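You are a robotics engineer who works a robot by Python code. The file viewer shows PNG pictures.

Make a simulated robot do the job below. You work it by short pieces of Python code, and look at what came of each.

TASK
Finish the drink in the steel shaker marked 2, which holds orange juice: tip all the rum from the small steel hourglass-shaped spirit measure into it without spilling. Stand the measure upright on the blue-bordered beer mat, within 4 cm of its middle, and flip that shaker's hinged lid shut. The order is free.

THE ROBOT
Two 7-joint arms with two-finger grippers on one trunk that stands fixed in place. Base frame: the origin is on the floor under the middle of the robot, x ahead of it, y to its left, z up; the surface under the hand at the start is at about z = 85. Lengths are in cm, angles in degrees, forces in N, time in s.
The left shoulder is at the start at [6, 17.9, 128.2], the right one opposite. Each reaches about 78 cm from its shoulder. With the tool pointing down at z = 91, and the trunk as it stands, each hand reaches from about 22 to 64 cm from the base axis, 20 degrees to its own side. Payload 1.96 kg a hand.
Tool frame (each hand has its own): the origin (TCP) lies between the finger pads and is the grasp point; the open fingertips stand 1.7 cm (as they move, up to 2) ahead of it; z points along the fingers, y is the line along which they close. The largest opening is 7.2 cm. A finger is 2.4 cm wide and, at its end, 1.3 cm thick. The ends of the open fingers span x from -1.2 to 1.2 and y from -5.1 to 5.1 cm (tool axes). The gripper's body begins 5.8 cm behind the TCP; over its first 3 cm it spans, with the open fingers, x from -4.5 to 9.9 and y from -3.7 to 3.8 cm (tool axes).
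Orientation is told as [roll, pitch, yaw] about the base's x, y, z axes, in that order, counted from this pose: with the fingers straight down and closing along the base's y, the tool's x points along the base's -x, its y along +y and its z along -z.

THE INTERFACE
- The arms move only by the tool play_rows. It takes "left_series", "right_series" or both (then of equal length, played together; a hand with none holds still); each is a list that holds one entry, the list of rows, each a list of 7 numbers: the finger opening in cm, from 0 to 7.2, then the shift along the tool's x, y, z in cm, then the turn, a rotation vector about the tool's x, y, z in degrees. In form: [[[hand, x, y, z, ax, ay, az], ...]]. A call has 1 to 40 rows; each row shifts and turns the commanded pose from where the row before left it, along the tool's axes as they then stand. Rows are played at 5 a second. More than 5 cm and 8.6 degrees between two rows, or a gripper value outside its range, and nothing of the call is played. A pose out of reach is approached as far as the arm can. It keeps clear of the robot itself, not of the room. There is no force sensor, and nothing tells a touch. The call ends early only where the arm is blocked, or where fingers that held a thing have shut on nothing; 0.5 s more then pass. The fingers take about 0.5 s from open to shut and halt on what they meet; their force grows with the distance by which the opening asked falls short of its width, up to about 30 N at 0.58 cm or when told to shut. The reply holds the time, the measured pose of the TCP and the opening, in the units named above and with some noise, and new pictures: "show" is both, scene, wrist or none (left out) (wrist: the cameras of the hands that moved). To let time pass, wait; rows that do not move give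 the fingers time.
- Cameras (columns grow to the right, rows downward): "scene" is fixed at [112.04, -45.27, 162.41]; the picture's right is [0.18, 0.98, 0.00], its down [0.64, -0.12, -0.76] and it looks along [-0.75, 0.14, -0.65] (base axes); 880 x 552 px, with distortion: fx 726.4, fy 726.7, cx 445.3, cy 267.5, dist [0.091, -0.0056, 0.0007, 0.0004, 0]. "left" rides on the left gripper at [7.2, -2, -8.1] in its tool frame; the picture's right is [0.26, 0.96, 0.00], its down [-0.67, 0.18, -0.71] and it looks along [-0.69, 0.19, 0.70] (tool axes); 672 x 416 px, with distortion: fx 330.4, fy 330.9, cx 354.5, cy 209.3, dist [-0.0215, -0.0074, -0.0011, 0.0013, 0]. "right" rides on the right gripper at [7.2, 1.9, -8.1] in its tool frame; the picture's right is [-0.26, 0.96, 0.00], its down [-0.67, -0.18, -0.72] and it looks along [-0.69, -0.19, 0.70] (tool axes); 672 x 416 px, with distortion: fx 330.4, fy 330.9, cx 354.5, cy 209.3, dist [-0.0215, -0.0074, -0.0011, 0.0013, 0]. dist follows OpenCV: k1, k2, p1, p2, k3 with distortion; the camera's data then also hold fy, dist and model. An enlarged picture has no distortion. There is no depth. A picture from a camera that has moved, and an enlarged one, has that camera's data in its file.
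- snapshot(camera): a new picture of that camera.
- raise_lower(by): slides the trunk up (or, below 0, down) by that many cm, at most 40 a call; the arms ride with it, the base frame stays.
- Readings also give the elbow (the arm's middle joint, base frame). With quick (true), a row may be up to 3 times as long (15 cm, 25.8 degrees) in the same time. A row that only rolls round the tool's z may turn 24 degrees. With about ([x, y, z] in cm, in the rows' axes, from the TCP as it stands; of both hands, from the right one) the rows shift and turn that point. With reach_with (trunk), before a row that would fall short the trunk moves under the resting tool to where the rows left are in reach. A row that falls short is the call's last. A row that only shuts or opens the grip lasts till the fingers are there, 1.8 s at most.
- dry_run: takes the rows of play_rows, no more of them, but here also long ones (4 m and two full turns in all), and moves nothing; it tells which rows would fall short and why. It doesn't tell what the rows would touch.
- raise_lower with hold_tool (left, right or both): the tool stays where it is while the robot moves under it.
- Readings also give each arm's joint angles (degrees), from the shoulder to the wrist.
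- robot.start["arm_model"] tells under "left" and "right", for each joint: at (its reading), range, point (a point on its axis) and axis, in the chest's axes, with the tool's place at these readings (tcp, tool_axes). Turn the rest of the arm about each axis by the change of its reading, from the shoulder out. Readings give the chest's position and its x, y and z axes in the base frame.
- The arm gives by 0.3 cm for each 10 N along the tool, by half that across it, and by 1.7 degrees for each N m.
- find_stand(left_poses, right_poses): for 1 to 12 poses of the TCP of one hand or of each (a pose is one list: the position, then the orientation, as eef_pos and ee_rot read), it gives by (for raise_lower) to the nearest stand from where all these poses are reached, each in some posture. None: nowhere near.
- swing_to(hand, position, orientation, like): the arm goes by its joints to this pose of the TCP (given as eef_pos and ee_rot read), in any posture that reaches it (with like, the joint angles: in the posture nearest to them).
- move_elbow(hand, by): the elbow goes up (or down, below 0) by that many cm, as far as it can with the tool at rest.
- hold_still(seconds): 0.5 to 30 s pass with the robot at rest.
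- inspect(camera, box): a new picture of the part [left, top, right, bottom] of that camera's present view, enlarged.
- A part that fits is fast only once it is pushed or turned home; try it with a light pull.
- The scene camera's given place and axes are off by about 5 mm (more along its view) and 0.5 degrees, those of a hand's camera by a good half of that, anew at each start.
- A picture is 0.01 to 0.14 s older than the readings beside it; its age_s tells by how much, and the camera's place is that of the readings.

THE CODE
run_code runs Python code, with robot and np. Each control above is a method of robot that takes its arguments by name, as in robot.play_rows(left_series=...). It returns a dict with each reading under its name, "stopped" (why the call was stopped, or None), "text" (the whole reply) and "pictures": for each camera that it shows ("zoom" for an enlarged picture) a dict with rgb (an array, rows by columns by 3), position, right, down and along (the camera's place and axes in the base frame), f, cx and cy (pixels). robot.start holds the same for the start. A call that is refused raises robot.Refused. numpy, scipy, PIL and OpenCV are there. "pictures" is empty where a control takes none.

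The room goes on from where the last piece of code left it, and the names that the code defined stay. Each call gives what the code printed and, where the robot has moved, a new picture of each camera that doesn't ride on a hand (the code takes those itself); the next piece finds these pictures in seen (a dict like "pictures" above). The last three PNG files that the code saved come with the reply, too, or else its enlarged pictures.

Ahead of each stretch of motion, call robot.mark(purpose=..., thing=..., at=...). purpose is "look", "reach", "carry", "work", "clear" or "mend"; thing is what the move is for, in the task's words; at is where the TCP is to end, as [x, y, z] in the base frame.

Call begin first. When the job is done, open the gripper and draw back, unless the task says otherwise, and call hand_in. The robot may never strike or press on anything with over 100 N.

Request:
begin()

```text
The code runs in /workdir/runs/start0.
time_s: 0.0
left_eef_pos: [46.24, -2.31, 130.09]
left_ee_rot: [0.0, 0.0, 0.0]
left_opening: 7.21
left_joint angles: [16.3, 35.4, 64.3, 79.6, 148.3, -84.2, -133.3]
left_elbow: [23.01, 19.27, 149.25]
right_eef_pos: [33.93, -41.96, 119.82]
right_ee_rot: [-0.1, -0.1, 0.0]
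right_opening: 7.19
right_joint angles: [41.0, 12.0, 0.2, 112.8, 0.0, 55.0, -40.8]
right_elbow: [12.64, -23.47, 153.63]
trunk travel left (down, up): [-82.7, 16.3]
chest position: [0.14, -0.14, 128.16]
chest axes: [[1.0, 0.0, -0.0016], [0.0, 1.0, 0.001], [0.0016, -0.001, 1.0]]
at 0 s; pictures: scene
```

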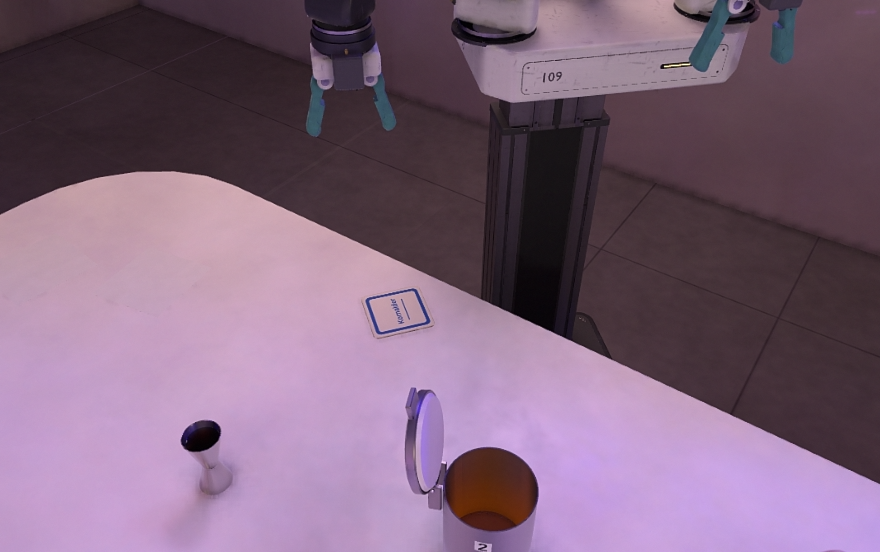

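```python
import numpy as np, cv2
from PIL import Image
print(robot.start.keys())
print(robot.start['arm_model'])
P={}
for c in ['scene','left','right']:
    r=robot.snapshot(camera=c)
    p=r['pictures'][c]; P[c]=p
    print(c,{k:v for k,v in p.items() if k!='rgb'})
    Image.fromarray(p['rgb']).save(f'{c}0.png')
```

```text
dict_keys(['stopped', 'text', 'time_s', 'left_eef_pos', 'left_ee_rot', 'left_opening', 'left_joint angles', 'left_elbow', 'right_eef_pos', 'right_ee_rot', 'right_opening', 'right_joint angles', 'right_elbow', 'trunk travel left (down, up)', 'chest position', 'chest axes', 'pictures', 'arm_model'])
{'left': {'at': [16.29, 35.45, 64.34, 79.58, 148.28, -84.24, -133.28], 'range': [[-129.0, 129.0], [-18.0, 155.0], [-147.0, 147.0], [2.0, 147.0], [-164.0, 164.0], [-115.0, 55.0], [-172.0, 172.0]], 'point': [[5.81, 17.97, -9.97], [5.79, 17.98, 0.03], [10.29, 19.3, 6.63], [22.83, 19.74, 21.18], [31.18, 13.52, 23.13], [45.72, -1.89, 21.04], [45.73, -1.9, 14.04]], 'axis': [[-0.0016, 0.001, 1.0], [-0.2806, 0.9598, -0.0014], [-0.5553, -0.1635, -0.8154], [0.5842, 0.6212, -0.5224], [-0.6826, 0.7242, 0.0979], [-0.7278, -0.6858, -0.001], [-0.0024, 0.0011, 1.0]], 'slides': [False, False, False, False, False, False, False], 'tcp': [45.76, -1.92, 2.24], 'tool_axes': [[-1.0, -0.0002, -0.0024], [-0.0002, 1.0, -0.0011], [0.0024, -0.0011, -1.0]]}, 'right': {'at': [40.99, 12.0, 0.22, 112.77, 0.03, 54.98, -40.79], 'range': [[-129.0, 129.0], [-18.0, 155.0], [-147.0, 147.0], [2.0, 147.0], [-164.0, 164.0], [-115.0, 55.0], [-172.0, 172.0]], 'point': [[5.81, -17.74, -9.93], [5.79, -17.73, 0.07], [7.05, -18.83, 7.99], [12.55, -23.59, 25.77], [20.28, -30.26, 22.91], [33.55, -41.69, 10.8], [33.59, -41.71, 3.8]], 'axis': [[0.0016, -0.001, -1.0], [0.656, 0.7548, 0.0003], [0.1554, -0.1355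, 0.9785], [0.6532, 0.7572, 0.0011], [0.6232, -0.5367, -0.5688], [0.6534, 0.757, 0.0015], [0.0057, -0.0029, -1.0]], 'slides': [False, False, False, False, False, False, False], 'tcp': [33.65, -41.74, -8.0], 'tool_axes': [[-1.0, 0.0001, -0.0057], [0.0002, 1.0, -0.0029], [0.0057, -0.0029, -1.0]]}}
scene {'position': array([112.04, -45.27, 162.41]), 'right': array([0.1835, 0.983 , 0.    ]), 'down': array([ 0.6406, -0.1196, -0.7585]), 'along': array([-0.7456,  0.1392, -0.6517]), 'f': 726.4, 'cx': 445.3, 'cy': 267.5, 'fy': 726.7, 'dist': array([ 0.091 , -0.0056,  0.0007,  0.0004,  0.    ]), 'model': 'radial', 'age_s': 0.123}
left {'position': array([ 39.1 ,  -4.04, 138.  ]), 'right': array([-0.262 ,  0.9651,  0.0011]), 'down': array([0.6747, 0.1823, 0.7151]), 'along': array([ 0.69  ,  0.1881, -0.699 ]), 'f': 330.4, 'cx': 354.5, 'cy': 209.3, 'fy': 330.9, 'dist': array([-0.0215, -0.0074, -0.0011,  0.0013,  0.    ]), 'model': 'radial', 'age_s': 0.025}
right {'position': array([ 26.91, -39.91, 127.95]), 'right': array([ 0.2637,  0.9646, -0.001 ]), 'down': array([ 0.6716, -0.183 ,  0.7179]), 'along': array([ 0.6923, -0.19  , -0.6961]), 'f': 330.4, 'cx': 354.5, 'cy': 209.3, 'fy': 330.9, 'dist': array([-0.0215, -0.0074, -0.0011,  0.0013,  0.    ]), 'model': 'radial', 'age_s': 0.021}
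at 0 s; pictures: scene0.png, left0.png, right0.png
```

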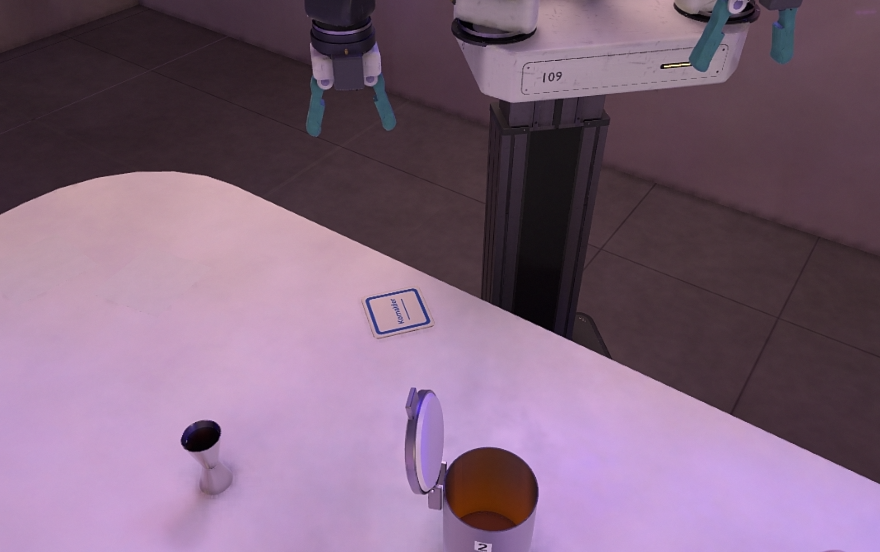

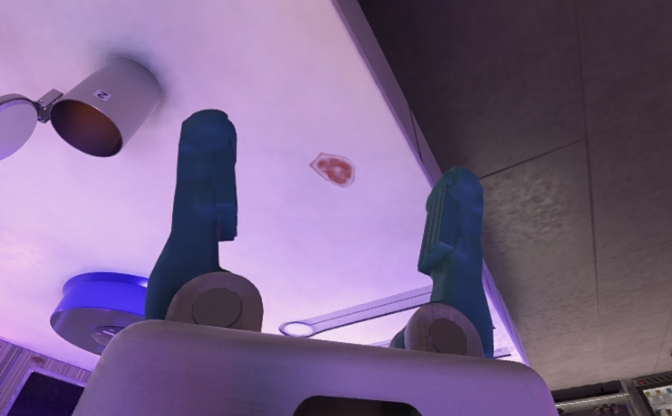

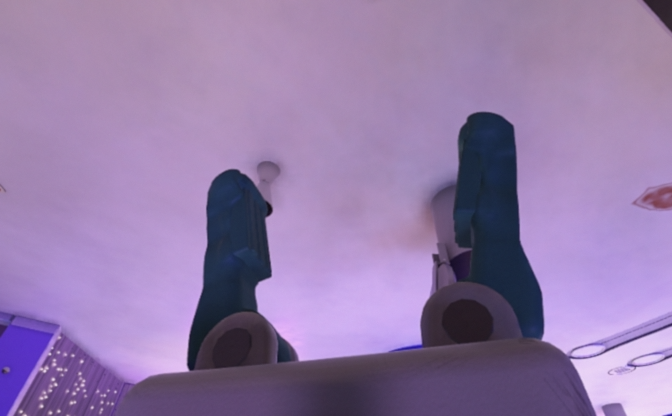

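```python
Z={}
def insp(cam,box,name):
    r=robot.inspect(camera=cam,box=box)
    p=r['pictures']['zoom']; Z[name]=p
    Image.fromarray(p['rgb']).save(name+'.png')
    print(name,p['rgb'].shape,{k:v for k,v in p.items() if k!='rgb'})
    return p
insp('scene',[150,400,270,510],'s_jig')
insp('scene',[380,375,570,552],'s_shk')
insp('scene',[345,275,455,350],'s_mat')
```

```text
s_jig (548, 880, 3) {'position': array([112.04, -45.27, 162.41]), 'right': array([0.1835, 0.983 , 0.    ]), 'down': array([ 0.6406, -0.1196, -0.7585]), 'along': array([-0.7456,  0.1392, -0.6517]), 'f': 3669.2, 'cx': 1609.4, 'cy': -657.4, 'age_s': 0.123}
s_shk (548, 880, 3) {'position': array([112.04, -45.27, 162.41]), 'right': array([0.1835, 0.983 , 0.    ]), 'down': array([ 0.6406, -0.1196, -0.7585]), 'along': array([-0.7456,  0.1392, -0.6517]), 'f': 2296.5, 'cx': 346.6, 'cy': -338.2, 'age_s': 0.123}
s_mat (548, 880, 3) {'position': array([112.04, -45.27, 162.41]), 'right': array([0.1835, 0.983 , 0.    ]), 'down': array([ 0.6406, -0.1196, -0.7585]), 'along': array([-0.7456,  0.1392, -0.6517]), 'f': 5322.3, 'cx': 771.3, 'cy': -54.9, 'age_s': 0.123}
at 0 s; pictures: s_jig.png, s_shk.png, s_mat.png
```

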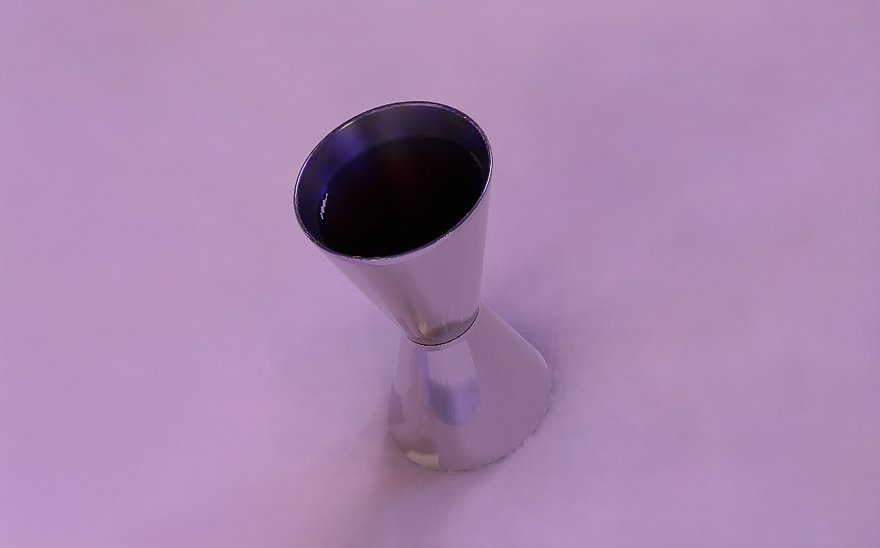

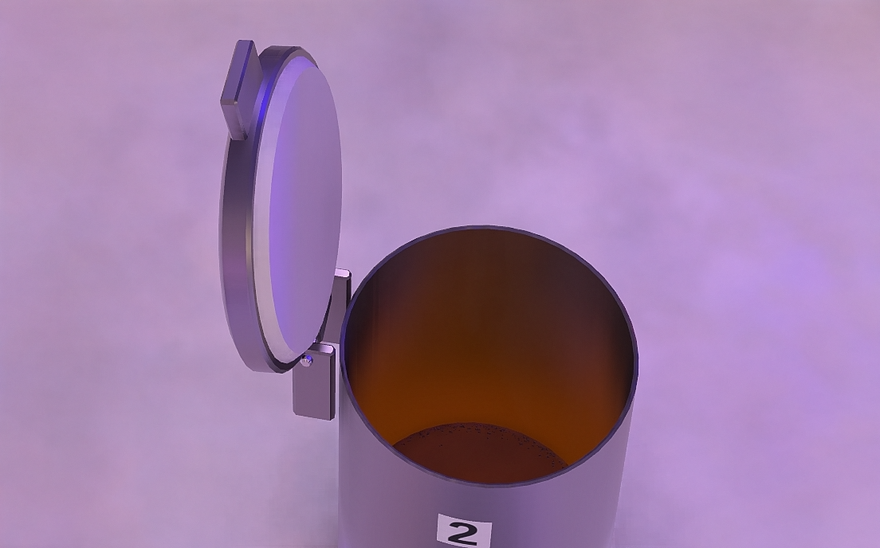

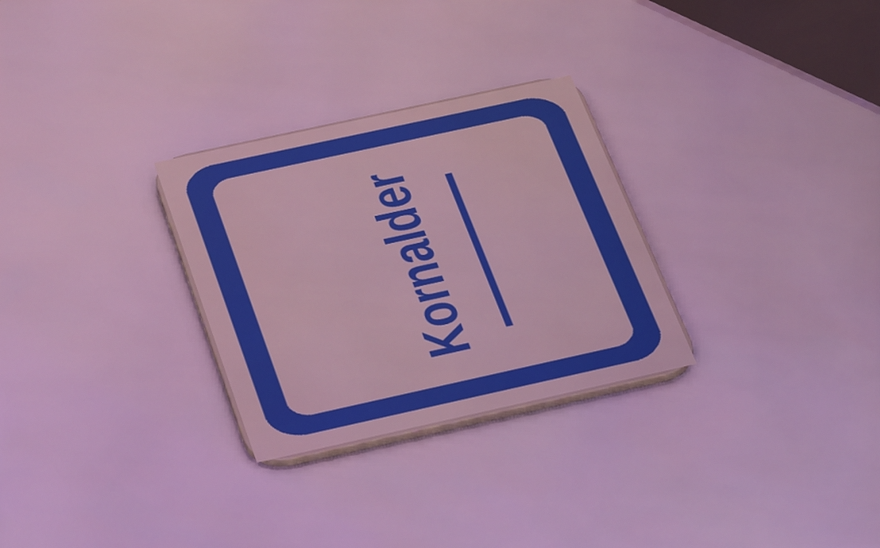

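```python
insp('left',[0,40,180,180],'l_shk')
insp('right',[225,145,305,230],'r_jig')
insp('right',[400,170,520,300],'r_shk')
```

```text
l_shk (416, 672, 3) {'position': array([ 39.1 ,  -4.04, 138.  ]), 'right': array([-0.262 ,  0.9651,  0.0011]), 'down': array([0.6747, 0.1823, 0.7151]), 'along': array([ 0.69  ,  0.1881, -0.699 ]), 'f': 923.5, 'cx': 1070.5, 'cy': 498.0, 'age_s': 0.025}
r_jig (416, 672, 3) {'position': array([ 26.91, -39.91, 127.95]), 'right': array([ 0.2637,  0.9646, -0.001 ]), 'down': array([ 0.6716, -0.183 ,  0.7179]), 'along': array([ 0.6923, -0.19  , -0.6961]), 'f': 1612.0, 'cx': 774.4, 'cy': 314.5, 'age_s': 0.021}
r_shk (416, 672, 3) {'position': array([ 26.91, -39.91, 127.95]), 'right': array([ 0.2637,  0.9646, -0.001 ]), 'down': array([ 0.6716, -0.183 ,  0.7179]), 'along': array([ 0.6923, -0.19  , -0.6961]), 'f': 1051.8, 'cx': -1.5, 'cy': 125.0, 'age_s': 0.021}
at 0 s; pictures: l_shk.png, r_jig.png, r_shk.png
```

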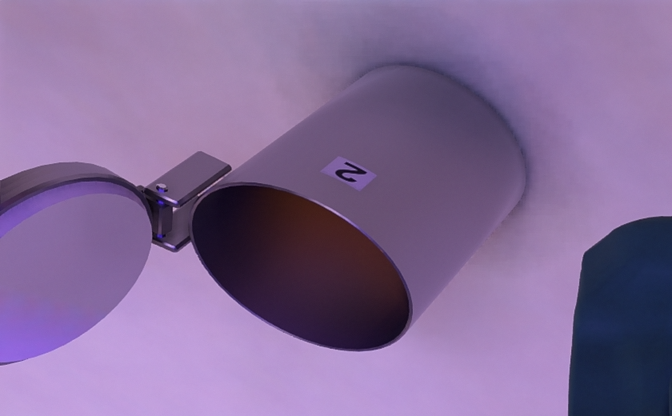

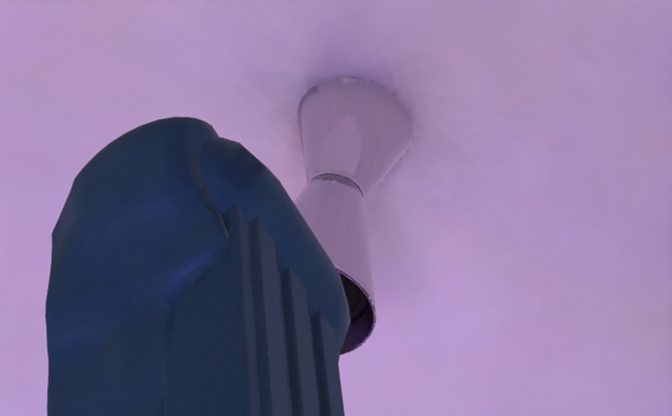

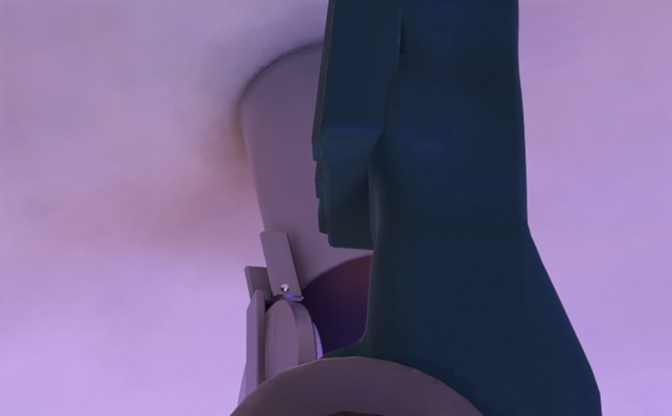

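```python
from scipy.optimize import least_squares
from scipy.spatial.transform import Rotation as Rot
def ray(p,u,v):
    if 'dist' in p and p['dist'] is not None:
        K=np.array([[p['f'],0,p['cx']],[0,p.get('fy',p['f']),p['cy']],[0,0,1.]])
        x,y=cv2.undistortPoints(np.array([[[u,v]]],float),K,np.array(p['dist'],float))[0,0]
    else:
        x=(u-p['cx'])/p['f']; y=(v-p['cy'])/p['f']
    d=np.array(p['along'])+x*np.array(p['right'])+y*np.array(p['down'])
    return np.array(p['position'],float),d/np.linalg.norm(d)
def proj(p,X):
    X=np.atleast_2d(X)-np.array(p['position'])
    c=np.stack([X@np.array(p['right']),X@np.array(p['down']),X@np.array(p['along'])],1)
    if 'dist' in p and p['dist'] is not None:
        K=np.array([[p['f'],0,p['cx']],[0,p.get('fy',p['f']),p['cy']],[0,0,1.]])
        return cv2.projectPoints(c,np.zeros(3),np.zeros(3),K,np.array(p['dist'],float))[0][:,0]
    return np.stack([p['cx']+p['f']*c[:,0]/c[:,2],p['cy']+p['f']*c[:,1]/c[:,2]],1)
def onz(p,u,v,z):
    o,d=ray(p,u,v); return o+d*(z-o[2])/d[2]
def tri(*obs):
    A=np.zeros((3,3));b=np.zeros(3)
    for p,u,v in obs:
        o,d=ray(p,u,v); M=np.eye(3)-np.outer(d,d); A+=M;b+=M@o
    X=np.linalg.solve(A,b)
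    return X,[round(float(np.linalg.norm(np.cross(X-ray(p,u,v)[0],ray(p,u,v)[1]))),2) for p,u,v in obs]
np.set_printoptions(precision=2,suppress=True)
print('rim centre',tri((Z['s_shk'],489,355),(Z['l_shk'],301,267)))
print('jig waist',tri((Z['s_jig'],441,320),(Z['r_jig'],335,192)))
print('jig base',tri((Z['s_jig'],469,400),(Z['r_jig'],354,122)))
for z in [85,85.3]:
    c=[onz(Z['s_mat'],u,v,z) for u,v in [(156,161),(571,77),(695,364),(256,462)]]
    print(z,np.array(c),np.mean(c,0),[np.linalg.norm(c[i]-c[i-1]) for i in range(4)])
def circfit(obs,x0):
    def f(x):
        r=[]
        for p,pts in obs:
            for u,v in pts:
                X=onz(p,u,v,x[2]); r.append(np.hypot(X[0]-x[0],X[1]-x[1])-x[3])
        return r
    s=least_squares(f,x0); return s.x,np.std(s.fun)
print(circfit([(Z['s_shk'],[(341,355),(638,355),(487,226),(492,487),(385,447),(599,447),(385,262),(590,262)]),(Z['l_shk'],[(190,228),(245,183),(412,315),(360,351),(350,221),(250,307)])],[65,-30,97,4.5]))
for z in [93,94,95]:
    pts=[onz(Z['s_jig'],u,v,z) for u,v in [(294,202),(415,101),(493,160),(365,262),(330,135),(455,228)]]
    s=least_squares(lambda x:[np.hypot(X[0]-x[0],X[1]-x[1])-x[2] for X in pts],[55,-68,2]);print(z,s.x,np.std(s.fun))
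for z in [84.5,85,85.5]:
    pts=[onz(Z['s_jig'],u,v,z) for u,v in [(388,420),(410,460),(450,471),(500,458),(540,423),(552,385)]]
    s=least_squares(lambda x:[np.hypot(X[0]-x[0],X[1]-x[1])-x[2] for X in pts],[55,-68,2]);print(z,s.x,np.std(s.fun))
    pts=[onz(Z['r_jig'],u,v,z) for u,v in [(298,112),(312,88),(345,77),(385,88),(410,115),(410,140)]]
    s=least_squares(lambda x:[np.hypot(X[0]-x[0],X[1]-x[1])-x[2] for X in pts],[55,-68,2]);print(' r',z,s.x,np.std(s.fun))
    pts=[onz(Z['l_shk'],u,v,z) for u,v in [(360,77),(400,64),(450,77),(500,115),(526,170),(520,200)]]
    s=least_squares(lambda x:[np.hypot(X[0]-x[0],X[1]-x[1])-x[2] for X in pts],[65,-30,4]);print(' shk',z,s.x,np.std(s.fun))
```

```text
rim centre (array([ 72.54, -33.58,  98.4 ]), [0.29, 0.29])
jig waist (array([ 57.03, -63.13,  88.26]), [0.0, 0.0])
jig base (array([ 56.93, -63.14,  84.77]), [0.04, 0.04])
85 [[ 28.01 -42.92  85.  ]
 [ 26.99 -33.81  85.  ]
 [ 36.11 -32.68  85.  ]
 [ 37.21 -41.81  85.  ]] [ 32.08 -37.81  85.  ] [np.float64(9.270289604796623), np.float64(9.165465515606162), np.float64(9.183626627563786), np.float64(9.196945247696794)]
85.3 [[ 28.34 -42.93  85.3 ]
 [ 27.32 -33.86  85.3 ]
 [ 36.4  -32.73  85.3 ]
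 [ 37.5  -41.82  85.3 ]] [ 32.39 -37.84  85.3 ] [np.float64(9.234362891433507), np.float64(9.129945044676287), np.float64(9.148035773820492), np.float64(9.161302778063549)]
(array([ 72.62, -33.42,  98.59,   4.66]), np.float64(0.11501710957443614))
93 [ 56.47 -63.26   2.21] 0.02396006391964271
94 [ 57.27 -63.     2.18] 0.023614867781911974
95 [ 58.07 -62.74   2.15] 0.023269671644188774
84.5 [ 56.72 -63.22   1.95] 0.007426250171336652
 r 84.5 [ 57.13 -63.18   1.93] 0.016854010968442433
 shk 84.5 [-28020.26  22285.8   35877.5 ] 1.6688460035001396
85 [ 57.08 -63.1    1.94] 0.007378591012232523
 r 85 [ 56.78 -62.91   1.91] 0.016660063776632476
 shk 85 [-53422.09  42466.53  68319.59] 1.6531949723398858
85.5 [ 57.43 -62.99   1.93] 0.007330931853128683
 r 85.5 [ 56.43 -62.65   1.89] 0.01646611658481916
 shk 85.5 [-46968.15  37339.65  60076.73] 1.6376061757094906
at 0 s; pictures: none, as the robot has not moved
```

```python
# hinge pin (near end seen from left and right cameras), far end seen from scene
print('near pin',tri((Z['l_shk'],161,188),(Z['r_shk'],285,288)))
for z in [98.5,99,99.5]:
    print(z,'far pin',onz(Z['s_shk'],306,361,z),'near',onz(Z['l_shk'],161,188,z),onz(Z['r_shk'],285,288,z))
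    print('  cheeks tops',onz(Z['s_shk'],333,347,z+0.5),onz(Z['s_shk'],350,272,z+0.5))
# table edge
for uv in [(0,213),(90,180),(160,171),(220,180),(400,262),(600,354),(879,486)]:
    print(uv,onz(P['scene'],*uv,84.9))
for uv in [(335,0),(430,185),(520,360),(333,170),(100,280),(295,328)]:
    print('L',uv,onz(P['left'],*uv,84.9))
print('thing at bottom right',onz(P['scene'],835,551,85),onz(P['scene'],835,551,98))
insp('left',[0,70,90,170],'l_lid')
insp('scene',[395,380,460,520],'s_lid')
insp('left',[0,230,200,416],'l_blue')
```

```text
near pin (array([ 68.63, -37.72,  99.69]), [0.12, 0.12])
98.5 far pin [ 71.94 -39.09  98.5 ] near [ 69.42 -38.64  98.5 ] [ 70.61 -37.68  98.5 ]
  cheeks tops [ 71.92 -38.21  99.  ] [ 69.3  -37.18  99.  ]
99 far pin [ 72.25 -39.13  99.  ] near [ 69.03 -38.2   99.  ] [ 69.87 -37.71  99.  ]
  cheeks tops [ 72.23 -38.27  99.5 ] [ 69.64 -37.24  99.5 ]
99.5 far pin [ 72.57 -39.18  99.5 ] near [ 68.65 -37.77  99.5 ] [ 69.12 -37.75  99.5 ]
  cheeks tops [ 72.55 -38.33 100.  ] [ 69.97 -37.31 100.  ]
(0, 213) [  -5.12 -102.     84.9 ]
(90, 180) [-13.31 -89.06  84.9 ]
(160, 171) [-14.34 -76.95  84.9 ]
(220, 180) [ -9.29 -65.8   84.9 ]
(400, 262) [ 20.62 -35.81  84.9 ]
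(600, 354) [ 46.08 -10.44  84.9 ]
(879, 486) [71.6  14.34 84.9 ]
L (335, 0) [51.76 -3.4  84.9 ]
L (430, 185) [80.14 23.9  84.9 ]
L (520, 360) [164.21 105.52  84.9 ]
L (333, 170) [81.56  2.98 84.9 ]
L (100, 280) [141.1  -55.98  84.9 ]
L (295, 328) [157.13   5.46  84.9 ]
thing at bottom right [78.17  4.52 85.  ] [83.85 -3.84 98.  ]
l_lid (416, 672, 3) {'position': array([ 39.1 ,  -4.04, 138.  ]), 'right': array([-0.26,  0.97,  0.  ]), 'down': array([0.67, 0.18, 0.72]), 'along': array([ 0.69,  0.19, -0.7 ]), 'f': 1296.0, 'cx': 1502.2, 'cy': 571.8, 'age_s': 0.025}
s_lid (548, 880, 3) {'position': array([112.04, -45.27, 162.41]), 'right': array([0.18, 0.98, 0.  ]), 'down': array([ 0.64, -0.12, -0.76]), 'along': array([-0.75,  0.14, -0.65]), 'f': 2898.4, 'cx': 510.8, 'cy': -447.4, 'age_s': 0.123}
l_blue (416, 672, 3) {'position': array([ 39.1 ,  -4.04, 138.  ]), 'right': array([-0.26,  0.97,  0.  ]), 'down': array([0.67, 0.18, 0.72]), 'along': array([ 0.69,  0.19, -0.7 ]), 'f': 684.5, 'cx': 793.3, 'cy': -43.4, 'age_s': 0.025}
at 0 s; pictures: l_lid.png, s_lid.png, l_blue.png
```

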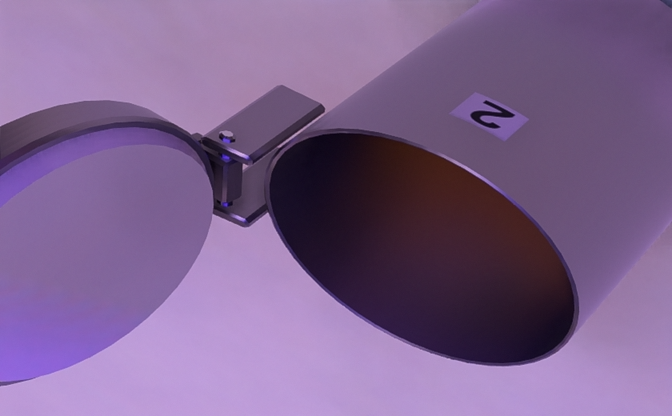

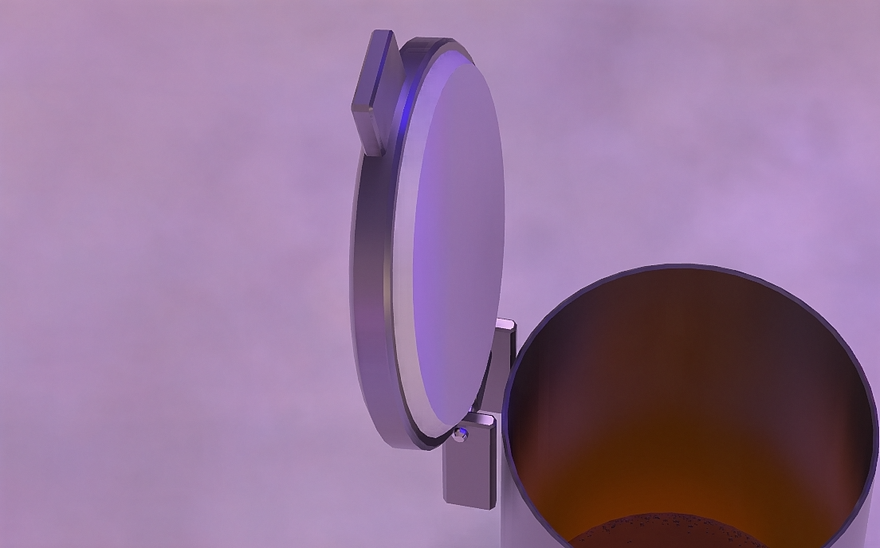

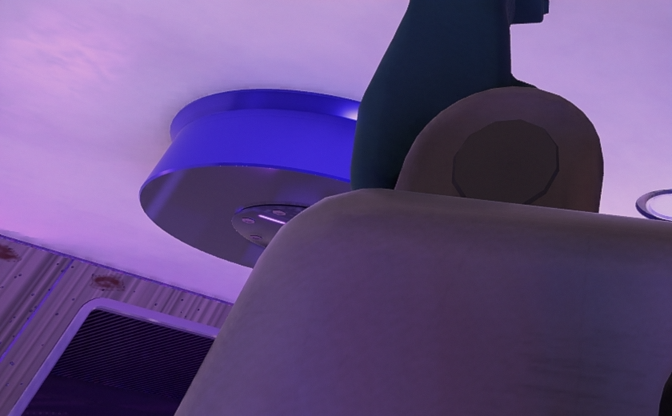

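```python
H=np.array([70.6,-38.5,99.3]); hax=np.array([np.cos(np.radians(-21.5)),np.sin(np.radians(-21.5)),0]); hn=np.array([-hax[1],hax[0],0])
def onplane(p,u,v,X0,n):
    o,d=ray(p,u,v); return o+d*((X0-o)@n)/(d@n)
for nm,uv in [('tab top outer',(362,68)),('tab top inner',(382,70)),('tab root inner',(393,108)),('plug centre',(459,245))]:
    X=onplane(Z['s_lid'],*uv,H,hax); d=X-H; print(nm,X,round(d@hn,2),round(d[2],2),np.degrees(np.arctan2(d[2],d@hn)),np.linalg.norm(d))
AM=robot.start['arm_model']['right']
q0=np.array(AM['at']); rng=np.array(AM['range']); pts=np.array(AM['point']); axs=np.array(AM['axis'],float); axs/=np.linalg.norm(axs,axis=1)[:,None]
tcp0=np.array(AM['tcp']); R0=np.array(AM['tool_axes']).T
chest=np.array(robot.start['chest position'])
def fk(q,ch=None):
    ch=chest if ch is None else ch
    R=np.eye(3);t=np.zeros(3);J=[]
    for i in range(7):
        J.append(R@pts[i]+t+ch)
        Ri=Rot.from_rotvec(axs[i]*np.radians(q[i]-q0[i])).as_matrix(); ti=pts[i]-Ri@pts[i]
        t=R@ti+t; R=R@Ri
    return R@tcp0+t+ch,R@R0,np.array(J)
RB=np.diag([-1.,1,-1])
def rpy2R(r): return Rot.from_euler('xyz',r,degrees=True).as_matrix()@RB
def R2rpy(R): return Rot.from_matrix(R@RB.T).as_euler('xyz',degrees=True)
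def side(yaw,down,camup=True):
    y,d=np.radians([yaw,down]); z=np.array([np.cos(y)*np.cos(d),np.sin(y)*np.cos(d),-np.sin(d)])
    x=np.array([np.cos(y)*np.sin(d),np.sin(y)*np.sin(d),np.cos(d)])*(1 if camup else -1)
    return np.stack([x,np.cross(z,x),z],1)
def ik(p,R,qs,ch=None,w=0.003):
    def f(q):
        a,B,_=fk(q,ch)
        return np.r_[a-p,20*Rot.from_matrix(B@R.T).as_rotvec(),w*(q-qs)]
    s=least_squares(f,np.clip(qs,rng[:,0]+2.1,rng[:,1]-2.1),bounds=(rng[:,0]+2,rng[:,1]-2),max_nfev=60)
    return s.x,np.linalg.norm(s.fun[:6])
JG=np.array([57.0,-63.1,88.5])
for dz in [0,-10,-18]:
  for down in [20,30]:
    for up in [True]:
        for qs in [[41,60,0,60,0,-20,160],[41,60,0,60,0,-20,-160],[41,60,0,60,150,20,0],[41,60,0,60,-150,20,0],[41,60,-30,60,90,20,90],[41,60,30,60,-90,20,-90]]:
            q,e=ik(JG,side(-40,down,up),np.array(qs,float),chest+[0,0,dz]); print(dz,down,up,q.round(0),round(e,2),fk(q,chest+[0,0,dz])[2][3])
```

```text
tab top outer [ 69.69 -40.81 110.45] -2.49 11.15 102.5709885660737 11.422955806738132
tab top inner [ 69.86 -40.38 110.49] -2.02 11.19 100.22452263007133 11.367469991653332
tab root inner [ 69.94 -40.17 109.17] -1.8 9.87 100.31339496318152 10.03677390011851
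plug centre [ 70.49 -38.78 104.33] -0.3 5.03 93.43125197452846 5.038023147126526
0 20 True [ 48. 117.  39.  14. -33. -17. 170.] 1.79 [ 22.88 -33.18 113.43]
0 20 True [  39.  116.  -20.   14.    9.  -18. -168.] 1.79 [ 22.89 -33.13 113.4 ]
0 20 True [ 45. 116.  17.  14. 162.  18.  -2.] 1.79 [ 22.88 -33.14 113.39]
0 20 True [  37.  117.  -35.   14. -161.   18.   17.] 1.79 [ 22.89 -33.12 113.38]
0 20 True [ 45. 116.  17.  14. 162.  18.  -1.] 1.79 [ 22.87 -33.13 113.38]
0 20 True [  37.  117.  -32.   14. -162.   18.   16.] 1.79 [ 22.88 -33.12 113.37]
0 30 True [ 45. 114.  22.  14. -14.  -6. 170.] 1.43 [ 23.41 -33.6  114.55]
0 30 True [  41.  113.   -8.   14.  -13.   -7. -160.] 1.43 [ 23.42 -33.59 114.53]
0 30 True [ 44. 114.  14.  13. 162.   6.   2.] 1.43 [ 23.36 -33.56 114.43]
0 30 True [  49.  121.   95.   12. -162.    4. -118.] 1.47 [ 23.73 -33.38 114.7 ]
0 30 True [ 41. 114. -11.  13. 162.   7.  29.] 1.44 [ 23.27 -33.61 114.37]
0 30 True [  49.  123.  109.   12. -162.    4. -132.] 1.46 [ 23.64 -33.49 114.71]
-10 20 True [ 49.  88.  14.  51.  -7. -28. 170.] 0.0 [ 24.33 -37.76 115.68]
-10 20 True [  38.   88.   -8.   51.   -3.  -28. -170.] 0.0 [ 26.96 -34.99 115.89]
-10 20 True [ 70. 107.  67.  50. 162.  23. -62.] 0.48 [ 17.73 -40.63 109.12]
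-10 20 True [  13.  125. -103.   50. -162.   23.  101.] 0.5 [ 27.14 -26.27 103.39]
-10 20 True [ 69. 105.  63.  50. 162.  23. -57.] 0.5 [ 18.09 -40.71 109.79]
-10 20 True [  13.  123.  -99.   50. -162.   23.   96.] 0.52 [ 27.55 -26.21 103.97]
-10 30 True [ 47.  85.  10.  50.  -0. -14. 169.] 0.0 [ 24.96 -37.3  117.25]
-10 30 True [  40.   85.   -5.   50.  -10.  -15. -167.] 0.0 [ 26.65 -35.49 117.37]
-10 30 True [ 32.  86. -21.  50. 162.  17.  39.] 0.03 [ 28.34 -33.24 116.72]
-10 30 True [  61.   92.   41.   50. -162.   16.  -63.] 0.04 [ 21.1  -40.21 114.9 ]
-10 30 True [ 22.  92. -44.  50. 157.  20.  68.] 0.01 [ 29.86 -30.3  114.6 ]
-10 30 True [  64.   95.   50.   50. -160.   18.  -74.] 0.01 [ 20.12 -40.66 113.83]
-18 20 True [ 49.  72.  12.  66.  -3. -27. 170.] 0.0 [ 23.95 -37.63 115.24]
-18 20 True [  38.   72.   -7.   66.   -5.  -27. -170.] 0.0 [ 26.74 -34.62 115.41]
-18 20 True [ 21.  79. -39.  64. 162.  28.  55.] 1.27 [ 30.34 -29.59 112.92]
-18 20 True [  79.  108.   89.   64. -162.   28. -117.] 1.27 [ 14.28 -42.34 101.74]
-18 20 True [ 20.  80. -42.  64. 162.  28.  58.] 1.27 [ 30.59 -29.14 112.54]
-18 20 True [  79.  110.   91.   64. -162.   28. -119.] 1.27 [ 14.21 -42.15 101.16]
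-18 30 True [ 47.  70.   9.  63.   3. -12. 168.] 0.0 [ 24.4  -36.9  116.34]
-18 30 True [  40.   70.   -3.   63.  -11.  -13. -168.] 0.0 [ 25.98 -35.19 116.45]
-18 30 True [ 37.  70.  -9.  63. 162.  13.  25.] 0.01 [ 26.77 -34.26 116.34]
-18 30 True [  54.   72.   21.   63. -162.   13.  -38.] 0.01 [ 22.66 -38.61 115.73]
-18 30 True [ 20.  78. -41.  63. 144.  21.  73.] 0.01 [ 30.46 -29.17 113.53]
-18 30 True [  66.   79.   45.   63. -146.   19.  -78.] 0.01 [ 19.17 -41.49 112.91]
at 0 s; pictures: none, as the robot has not moved
```

```python
insp('scene',[280,0,420,145],'s_grip')
insp('scene',[670,0,830,90],'s_gripL')
print(robot.find_stand(right_poses=[list(JG)+list(R2rpy(side(-25,18))),[75,-27,102]+list(R2rpy(side(-15,18))),[32.3,-37.8,89]+list(R2rpy(side(30,18)))])['text'])
```

```text
s_grip (548, 880, 3) {'position': array([112.04, -45.27, 162.41]), 'right': array([0.18, 0.98, 0.  ]), 'down': array([ 0.64, -0.12, -0.76]), 'along': array([-0.75,  0.14, -0.65]), 'f': 2789.9, 'cx': 803.5, 'cy': 1015.5, 'age_s': 0.123}
s_gripL (548, 880, 3) {'position': array([112.04, -45.27, 162.41]), 'right': array([0.18, 0.98, 0.  ]), 'down': array([ 0.64, -0.12, -0.76]), 'along': array([-0.75,  0.14, -0.65]), 'f': 4160.6, 'cx': -1261.7, 'cy': 1519.9, 'age_s': 0.123}
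by: -20.0
at 0 s; pictures: scene, s_grip.png, s_gripL.png
```

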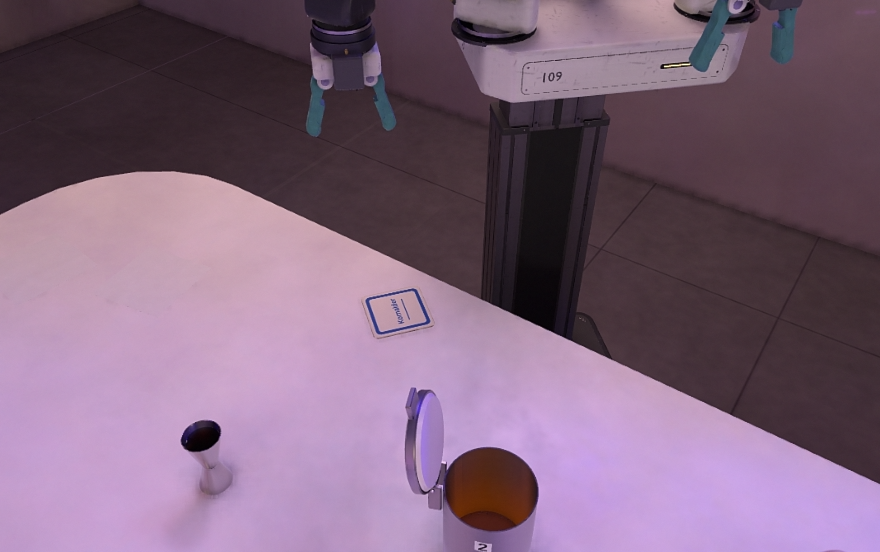

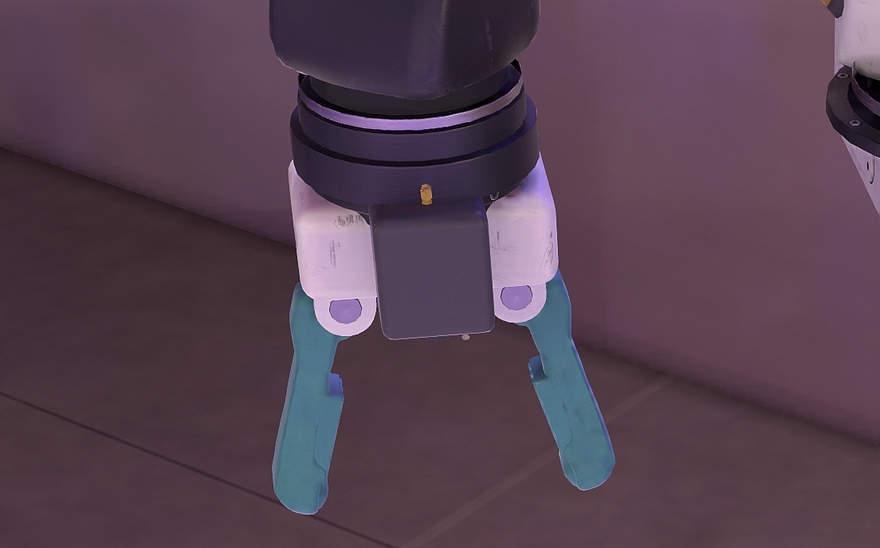

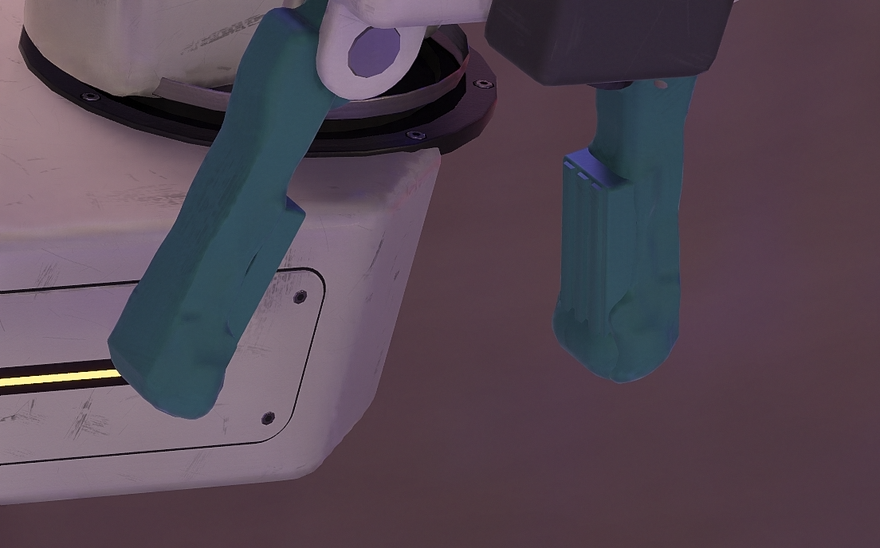

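```python
SC=np.array([72.6,-33.45,98.5]); MAT=np.array([32.3,-37.8,85.2])
for dz in [-16,-20]:
    ch=chest+[0,0,dz]
    print('dz',dz)
    for yaw in [-25,-15,-5]:
        Rg=side(yaw,20)
        q,e=ik(JG,Rg,np.array([50,70,0,60,-60,-30,-120.]),ch); print('grasp',yaw,q.round(0),round(e,2),fk(q,ch)[2][[3,5]].ravel())
        pre=JG-9*Rg[:,2]+[0,0,3]
        q,e=ik(pre,Rg,q,ch); print('  pre',pre,q.round(0),round(e,2))
    for yaw in [10,-10,-25]:
        q,e=ik(np.array([75,-27,100]),side(yaw,20),np.array([10,50,0,60,-30,-30,-140.]),ch); print('shk',yaw,q.round(0),round(e,2),fk(q,ch)[2][[3,5]].ravel())
    for yaw in [-40,0,30,60]:
        q,e=ik(MAT+[0,0,3.7],side(yaw,20),np.array([60,50,0,120,-60,-70,-120.]),ch); print('mat',yaw,q.round(0),round(e,2),fk(q,ch)[2][[3,5]].ravel())
ch=chest+[0,0,-18]
Rg=side(-12,20); pre=JG-9*Rg[:,2]+[0,0,3]
qp,e=ik(pre,Rg,np.array([55,55,0,80,-60,-40,-120.]),ch);print(qp,e,pre,R2rpy(Rg))
for s in np.linspace(0,1,9):
    a,B,J=fk(q0+(qp-q0)*s,ch); print(round(s,2),a,B[:,2],a+B@[9.9,2,-7])
for uv in [(452,30),(483,93),(510,101),(727,82),(752,18)]:
    print(uv,[onplane(P['scene'],*uv,np.array([x,0,0.]),np.array([1.,0,0])) for x in (10,14)])
```

```text
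dz -16
grasp -25 [  44.   77.   -5.   58.  -41.  -33. -146.] 0.0 [ 25.12 -37.   114.77  40.99 -55.63  94.93]
  pre [ 49.34 -59.53  94.58] [  45.   54.   -8.   93.  -38.  -45. -153.] 0.0
grasp -15 [  49.   81.   -3.   50.  -63.  -38. -133.] 0.0 [ 23.72 -38.45 113.    39.93 -58.52  94.92]
  pre [ 48.83 -60.91  94.58] [  53.   58.   -4.   85.  -58.  -48. -144.] 0.0
grasp -5 [  50.   89.   -9.   35.  -76.  -47. -118.] 0.01 [ 23.08 -38.8  109.39  39.4  -61.55  94.92]
  pre [ 48.57 -62.36  94.58] [  54.   64.  -10.   73.  -72.  -56. -133.] 0.0
shk 10 [  11.   63.   -5.   63.  -58.  -27. -129.] 0.0 [ 30.97 -22.85 121.65  57.6  -30.06 106.42]
shk -10 [  -7.   63.  -24.   68.   -7.  -17. -152.] 0.0 [ 31.31 -16.02 121.88  57.6  -23.93 106.43]
shk -25 [ -27.   77.  -58.   63.    1.   -3. -119.] 0.01 [ 31.16  -8.53 116.3   58.99 -19.54 106.43]
mat -40 [  23.   57.   -7.  145.   11.  -92. -170.] 1.44 [ 28.32 -27.91 123.99  19.39 -26.72  93.8 ]
mat 0 [  24.   61.  -33.  138.  -46. -100. -170.] 0.0 [ 27.94 -29.91 122.77  14.63 -37.8   95.33]
mat 30 [  21.   71.  -45.  120.  -71. -111. -170.] 0.01 [ 29.51 -29.76 118.81  17.   -46.63  95.33]
mat 60 [  55.   59.  -10.  100. -121.  -88. -166.] 0.0 [ 19.73 -38.66 123.08  23.46 -53.1   95.32]
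dz -20
grasp -25 [  44.   70.   -6.   64.  -43.  -32. -143.] 0.0 [ 24.91 -36.47 114.08  40.99 -55.63  94.93]
  pre [ 49.34 -59.53  94.58] [  44.   48.   -9.   96.  -41.  -42. -150.] 0.0
grasp -15 [  49.   74.   -3.   57.  -65.  -37. -131.] 0.0 [ 23.56 -38.15 112.52  39.93 -58.52  94.92]
  pre [ 48.83 -60.91  94.58] [  53.   51.   -5.   88.  -62.  -46. -140.] 0.0
grasp -5 [  49.   80.   -8.   44.  -77.  -47. -118.] 0.0 [ 23.31 -38.77 109.58  39.4  -61.55  94.92]
  pre [ 48.57 -62.36  94.58] [  54.   58.   -9.   76.  -75.  -55. -129.] 0.0
shk 10 [  10.   58.   -6.   64.  -64.  -26. -121.] 0.01 [ 30.12 -22.44 119.83  57.6  -30.06 106.42]
shk -10 [  -7.   57.  -23.   69.  -13.  -14. -148.] 0.0 [ 30.33 -16.16 120.16  57.6  -23.93 106.43]
shk -25 [ -26.   70.  -54.   64.   -7.   -1. -119.] 0.01 [ 30.66  -9.09 115.43  58.99 -19.53 106.43]
mat -40 [  21.   52.   -8.  145.   13.  -90. -170.] 4.05 [ 27.64 -26.69 122.07  20.9  -27.26  91.29]
mat 0 [  27.   48.  -33.  143.  -54.  -93. -170.] 0.01 [ 24.72 -29.61 124.03  14.63 -37.8   95.33]
mat 30 [  60.   44.   -9.  125.  -99.  -78. -169.] 0.0 [ 16.07 -36.59 125.18  17.   -46.63  95.32]
mat 60 [  56.   52.   -9.  104. -123.  -89. -163.] 0.0 [ 18.53 -37.5  122.25  23.46 -53.1   95.32]
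[  54.54   55.99   -3.88   83.59  -65.54  -48.24 -139.19] 0.0009517708707341175 [ 48.73 -61.34  94.58] [  0.  70. 168.]
0.0 [ 33.79 -41.88 102.16] [ 0.01 -0.   -1.  ] [ 23.85 -39.86 109.1 ]
0.12 [ 35.71 -48.08 100.77] [ 0.08 -0.21 -0.97] [ 25.09 -47.44 106.92]
0.25 [ 37.78 -53.6   99.95] [ 0.18 -0.38 -0.91] [ 27.17 -54.72 106.05]
0.38 [ 40.02 -58.13  99.46] [ 0.29 -0.5  -0.81] [ 30.15 -60.92 106.22]
0.5 [ 42.37 -61.44  99.05] [ 0.43 -0.57 -0.7 ] [ 33.83 -65.39 106.95]
0.62 [ 44.67 -63.39  98.47] [ 0.57 -0.56 -0.6 ] [ 37.8  -67.71 107.7 ]
0.75 [ 46.67 -63.96  97.56] [ 0.71 -0.5  -0.5 ] [ 41.45 -67.8  108.  ]
0.88 [ 48.12 -63.22  96.25] [ 0.83 -0.37 -0.41] [ 44.1  -65.93 107.54]
1.0 [ 48.73 -61.34  94.58] [ 0.92 -0.2  -0.34] [ 45.19 -62.63 106.28]
(452, 30) [array([ 10.  , -25.23, 118.87]), array([ 14.  , -26.01, 120.58])]
(483, 93) [array([ 10.  , -20.19, 108.42]), array([ 14.  , -21.18, 110.54])]
(510, 101) [array([ 10.  , -15.72, 106.6 ]), array([ 14.  , -16.87, 108.79])]
(727, 82) [array([ 10.  ,  21.02, 106.1 ]), array([ 14.  ,  18.42, 108.31])]
(752, 18) [array([ 10.  ,  22.09, 116.56]), array([ 14.  ,  19.45, 118.36])]
at 0 s; pictures: none, as the robot has not moved
```

```python
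robot.mark(purpose='reach',thing='small steel hourglass-shaped spirit measure',at=[57.0,-63.1,88.6])
r=robot.raise_lower(by=-18); print(r['text'])
r=robot.swing_to(hand='right',position=[float(v) for v in pre],orientation=[float(v) for v in R2rpy(Rg)],like=[float(v) for v in qp]); print(r['text'])
last=r
def snap(c,name):
    r=robot.snapshot(camera=c); p=r['pictures'][c]; Z[name]=p; Image.fromarray(p['rgb']).save(name+'.png'); return p
p=snap('right','r1'); print({k:v for k,v in p.items() if k!='rgb'})
print(proj(p,[[57,-63.1,84.8],[57,-63.1,88.4],[57,-63.1,93.7]]))
```

```text
time_s: 2.8
left_eef_pos: [46.18, -2.09, 112.26]
left_ee_rot: [0.1, 0.1, 0.0]
left_opening: 7.21
left_joint angles: [16.3, 35.5, 64.5, 79.6, 148.2, -84.4, -133.3]
left_elbow: [23.09, 19.63, 131.21]
right_eef_pos: [33.96, -41.89, 101.81]
right_ee_rot: [0.0, -0.1, 0.0]
right_opening: 7.19
right_joint angles: [41.5, 12.0, 0.9, 112.7, -0.1, 55.1, -40.6]
right_elbow: [12.92, -23.89, 135.81]
trunk travel left (down, up): [-64.7, 34.3]
chest position: [0.17, -0.16, 110.14]
chest axes: [[1.0, 0.0, -0.0016], [0.0, 1.0, 0.001], [0.0016, -0.001, 1.0]]
time_s: 5.8
left_eef_pos: [46.23, -2.11, 112.25]
left_ee_rot: [0.1, 0.1, 0.0]
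left_opening: 7.21
left_joint angles: [16.5, 35.5, 64.5, 79.6, 148.2, -84.4, -133.3]
left_elbow: [23.09, 19.63, 131.21]
right_eef_pos: [48.83, -61.38, 94.52]
right_ee_rot: [-0.2, 70.1, 167.6]
right_opening: 7.19
right_joint angles: [55.8, 55.0, -2.2, 84.6, -65.9, -47.7, -140.0]
right_elbow: [19.31, -37.88, 122.65]
trunk travel left (down, up): [-64.7, 34.3]
chest position: [0.22, -0.15, 110.07]
chest axes: [[1.0, 0.0, -0.0018], [0.0, 1.0, 0.0016], [0.0018, -0.0016, 1.0]]
{'position': array([ 43.27, -62.05, 104.22]), 'right': array([-0.29, -0.92, -0.25]), 'down': array([-0.84,  0.37, -0.39]), 'along': array([ 0.45,  0.1 , -0.89]), 'f': 330.4, 'cx': 354.5, 'cy': 209.3, 'fy': 330.9, 'dist': array([-0.02, -0.01, -0.  ,  0.  ,  0.  ]), 'model': 'radial', 'age_s': 0.021}
[[380.31 146.77]
 [369.71 113.88]
 [346.25  41.21]]
at 6 s; pictures: scene, r1.png
```

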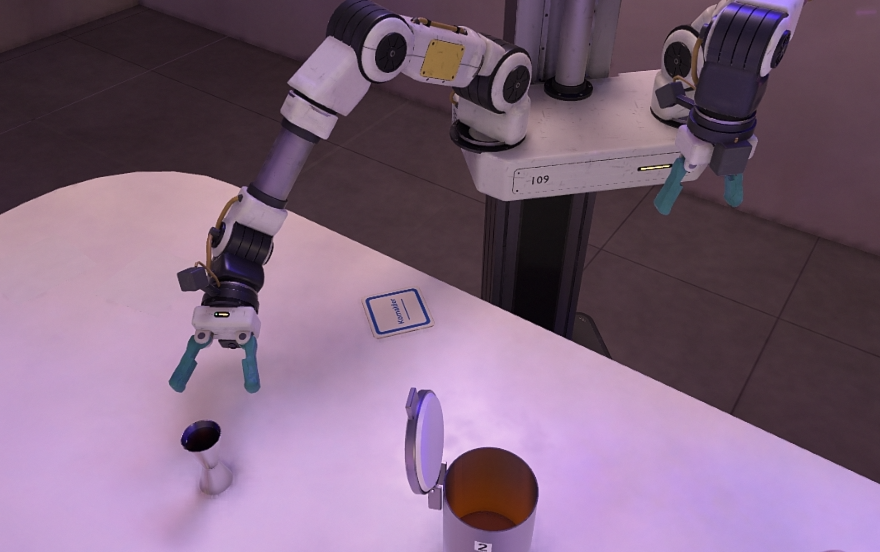

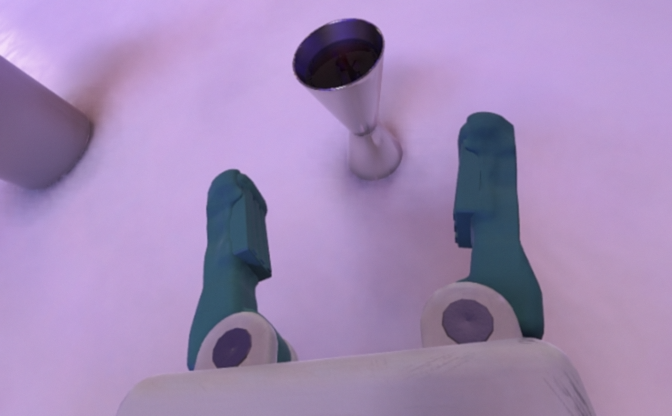

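```python
insp('right',[270,5,430,195],'r_jig1')
insp('scene',[150,230,300,400],'s_hand1')
insp('right',[0,30,130,210],'r_shk1')
```

```text
r_jig1 (416, 672, 3) {'position': array([ 43.27, -62.05, 104.22]), 'right': array([-0.29, -0.92, -0.25]), 'down': array([-0.84,  0.37, -0.39]), 'along': array([ 0.45,  0.1 , -0.89]), 'f': 716.7, 'cx': 346.4, 'cy': 446.8, 'age_s': 0.021}
s_hand1 (548, 880, 3) {'position': array([112.04, -45.27, 162.41]), 'right': array([0.18, 0.98, 0.  ]), 'down': array([ 0.64, -0.12, -0.76]), 'along': array([-0.75,  0.14, -0.65]), 'f': 2359.2, 'cx': 1147.1, 'cy': 121.1, 'age_s': 0.09}
r_shk1 (416, 672, 3) {'position': array([ 43.27, -62.05, 104.22]), 'right': array([-0.29, -0.92, -0.25]), 'down': array([-0.84,  0.37, -0.39]), 'along': array([ 0.45,  0.1 , -0.89]), 'f': 722.6, 'cx': 837.5, 'cy': 413.3, 'age_s': 0.021}
at 6 s; pictures: r_jig1.png, s_hand1.png, r_shk1.png
```

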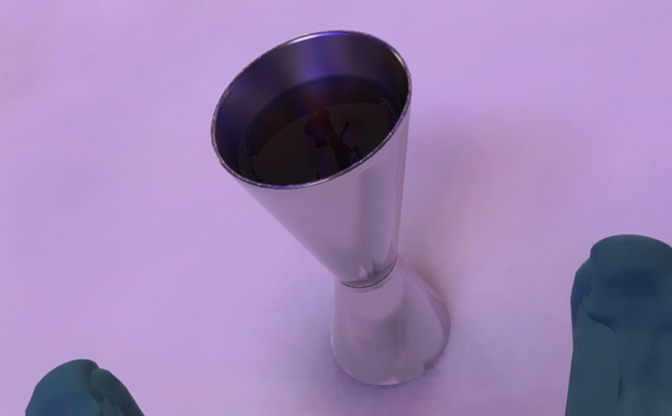

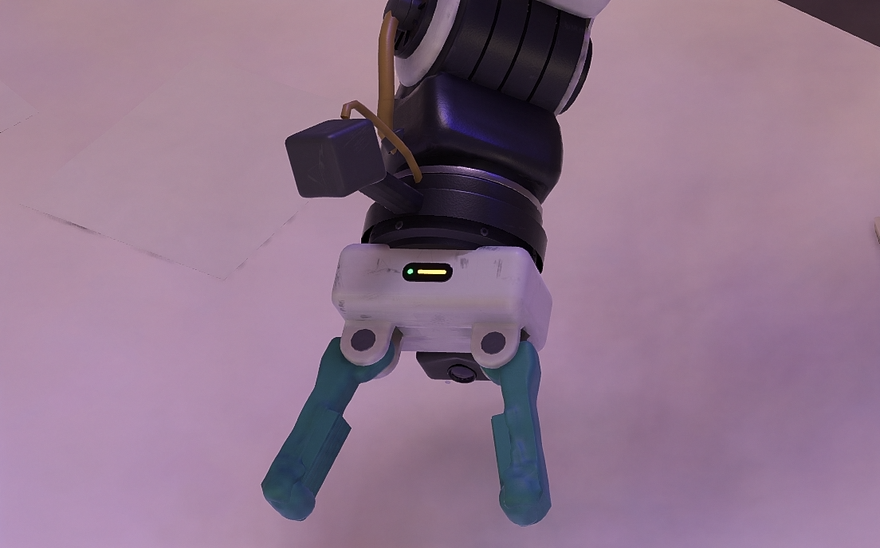

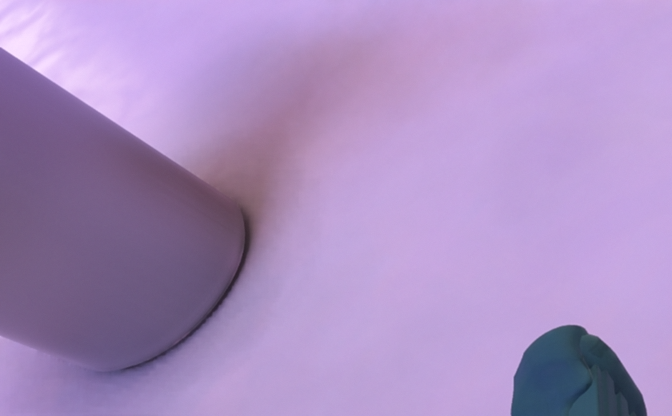

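```python
obs={'top':[('s_jig',[(294,202),(415,101),(493,160),(365,262),(330,135),(455,228)]),('r_jig1',[(211,133),(240,72),(290,40),(340,30),(390,47),(412,90),(385,143),(335,178),(280,189),(235,176)])],
 'base':[('s_jig',[(388,420),(410,460),(450,471),(500,458),(540,423),(552,385)]),('r_jig',[(298,112),(312,88),(345,77),(385,88),(410,115),(410,140)]),('r_jig1',[(331,345),(348,374),(383,386),(420,374),(443,350),(451,322)])],
 'waist':[('s_jig',[(408,339),(430,346),(460,337),(479,312)]),('r_jig',[(311,180),(328,174),(348,178),(361,188)]),('r_jig1',[(340,281),(358,288),(380,282),(396,262)])]}
def f(x):
    r=[]
    for k,(z,rad) in {'base':(x[2],x[5]),'waist':(x[3],x[6]),'top':(x[4],x[7])}.items():
        for nm,pp in obs[k]:
            p=dict(Z[nm]); off={'s_jig':x[8:11],'r_jig':x[11:14],'r_jig1':x[14:17]}[nm]; p['position']=p['position']+off
            for u,v in pp:
                X=onz(p,u,v,z); r.append((np.hypot(X[0]-x[0],X[1]-x[1])-rad)/0.03)
    return np.r_[r,x[8:11]/0.8,x[11:14]/0.45,x[14:17]/0.28]
s=least_squares(f,np.r_[57,-63,84.8,88.3,93.6,1.9,1,2.2,np.zeros(9)]); print(s.x,np.std(s.fun))
def pose(r): return np.array(r['right_eef_pos']),rpy2R(r['right_ee_rot'])
a,B=pose(last)
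print(proj(Z['s_hand1'],[a+B@[0,4.4,1.4],a+B@[0,-4.4,1.4],a+B@[7.2,1.9,-8.1]]))
print(proj(Z['r1'],[a+B@[0,4.4,1.4],a+B@[0,-4.4,1.4],a]))
for o1,o2 in [((363,340),(467,321)),((494,342),(232,347))]:
    X,e=tri((Z['s_hand1'],*o1),(Z['r1'],*o2)); print('pivot',B.T@(X-a),e)
for z in [84.6,85]:
    pp=[onz(Z['r_shk1'],u,v,z) for u,v in [(241,210),(245,240),(228,288),(195,328),(155,358),(115,371)]]
    s2=least_squares(lambda x:[np.hypot(X[0]-x[0],X[1]-x[1])-x[2] for X in pp],[72,-33,4]);print(' shk',z,s2.x,np.std(s2.fun))
```

```text
[ 56.38 -62.59  85.21  88.86  93.99   1.92   0.92   2.18  -0.71   0.49
   0.23  -0.2    0.15  -0.14   0.17  -0.12   0.03] 0.6925995661162537
[[297.92 496.  ]
 [530.92 501.  ]
 [354.25 183.66]]
[[483.42 137.3 ]
 [251.56 187.25]
 [359.88 189.6 ]]
pivot [ 0.29  2.7  -4.96] [0.35, 0.35]
pivot [ 0.83 -2.5  -5.03] [0.45, 0.45]
 shk 84.6 [ 72.94 -31.85   4.77] 0.03029077383409791
 shk 85 [ 72.33 -32.46   4.67] 0.029673224928202808
at 6 s; pictures: none, as the robot has not moved
```

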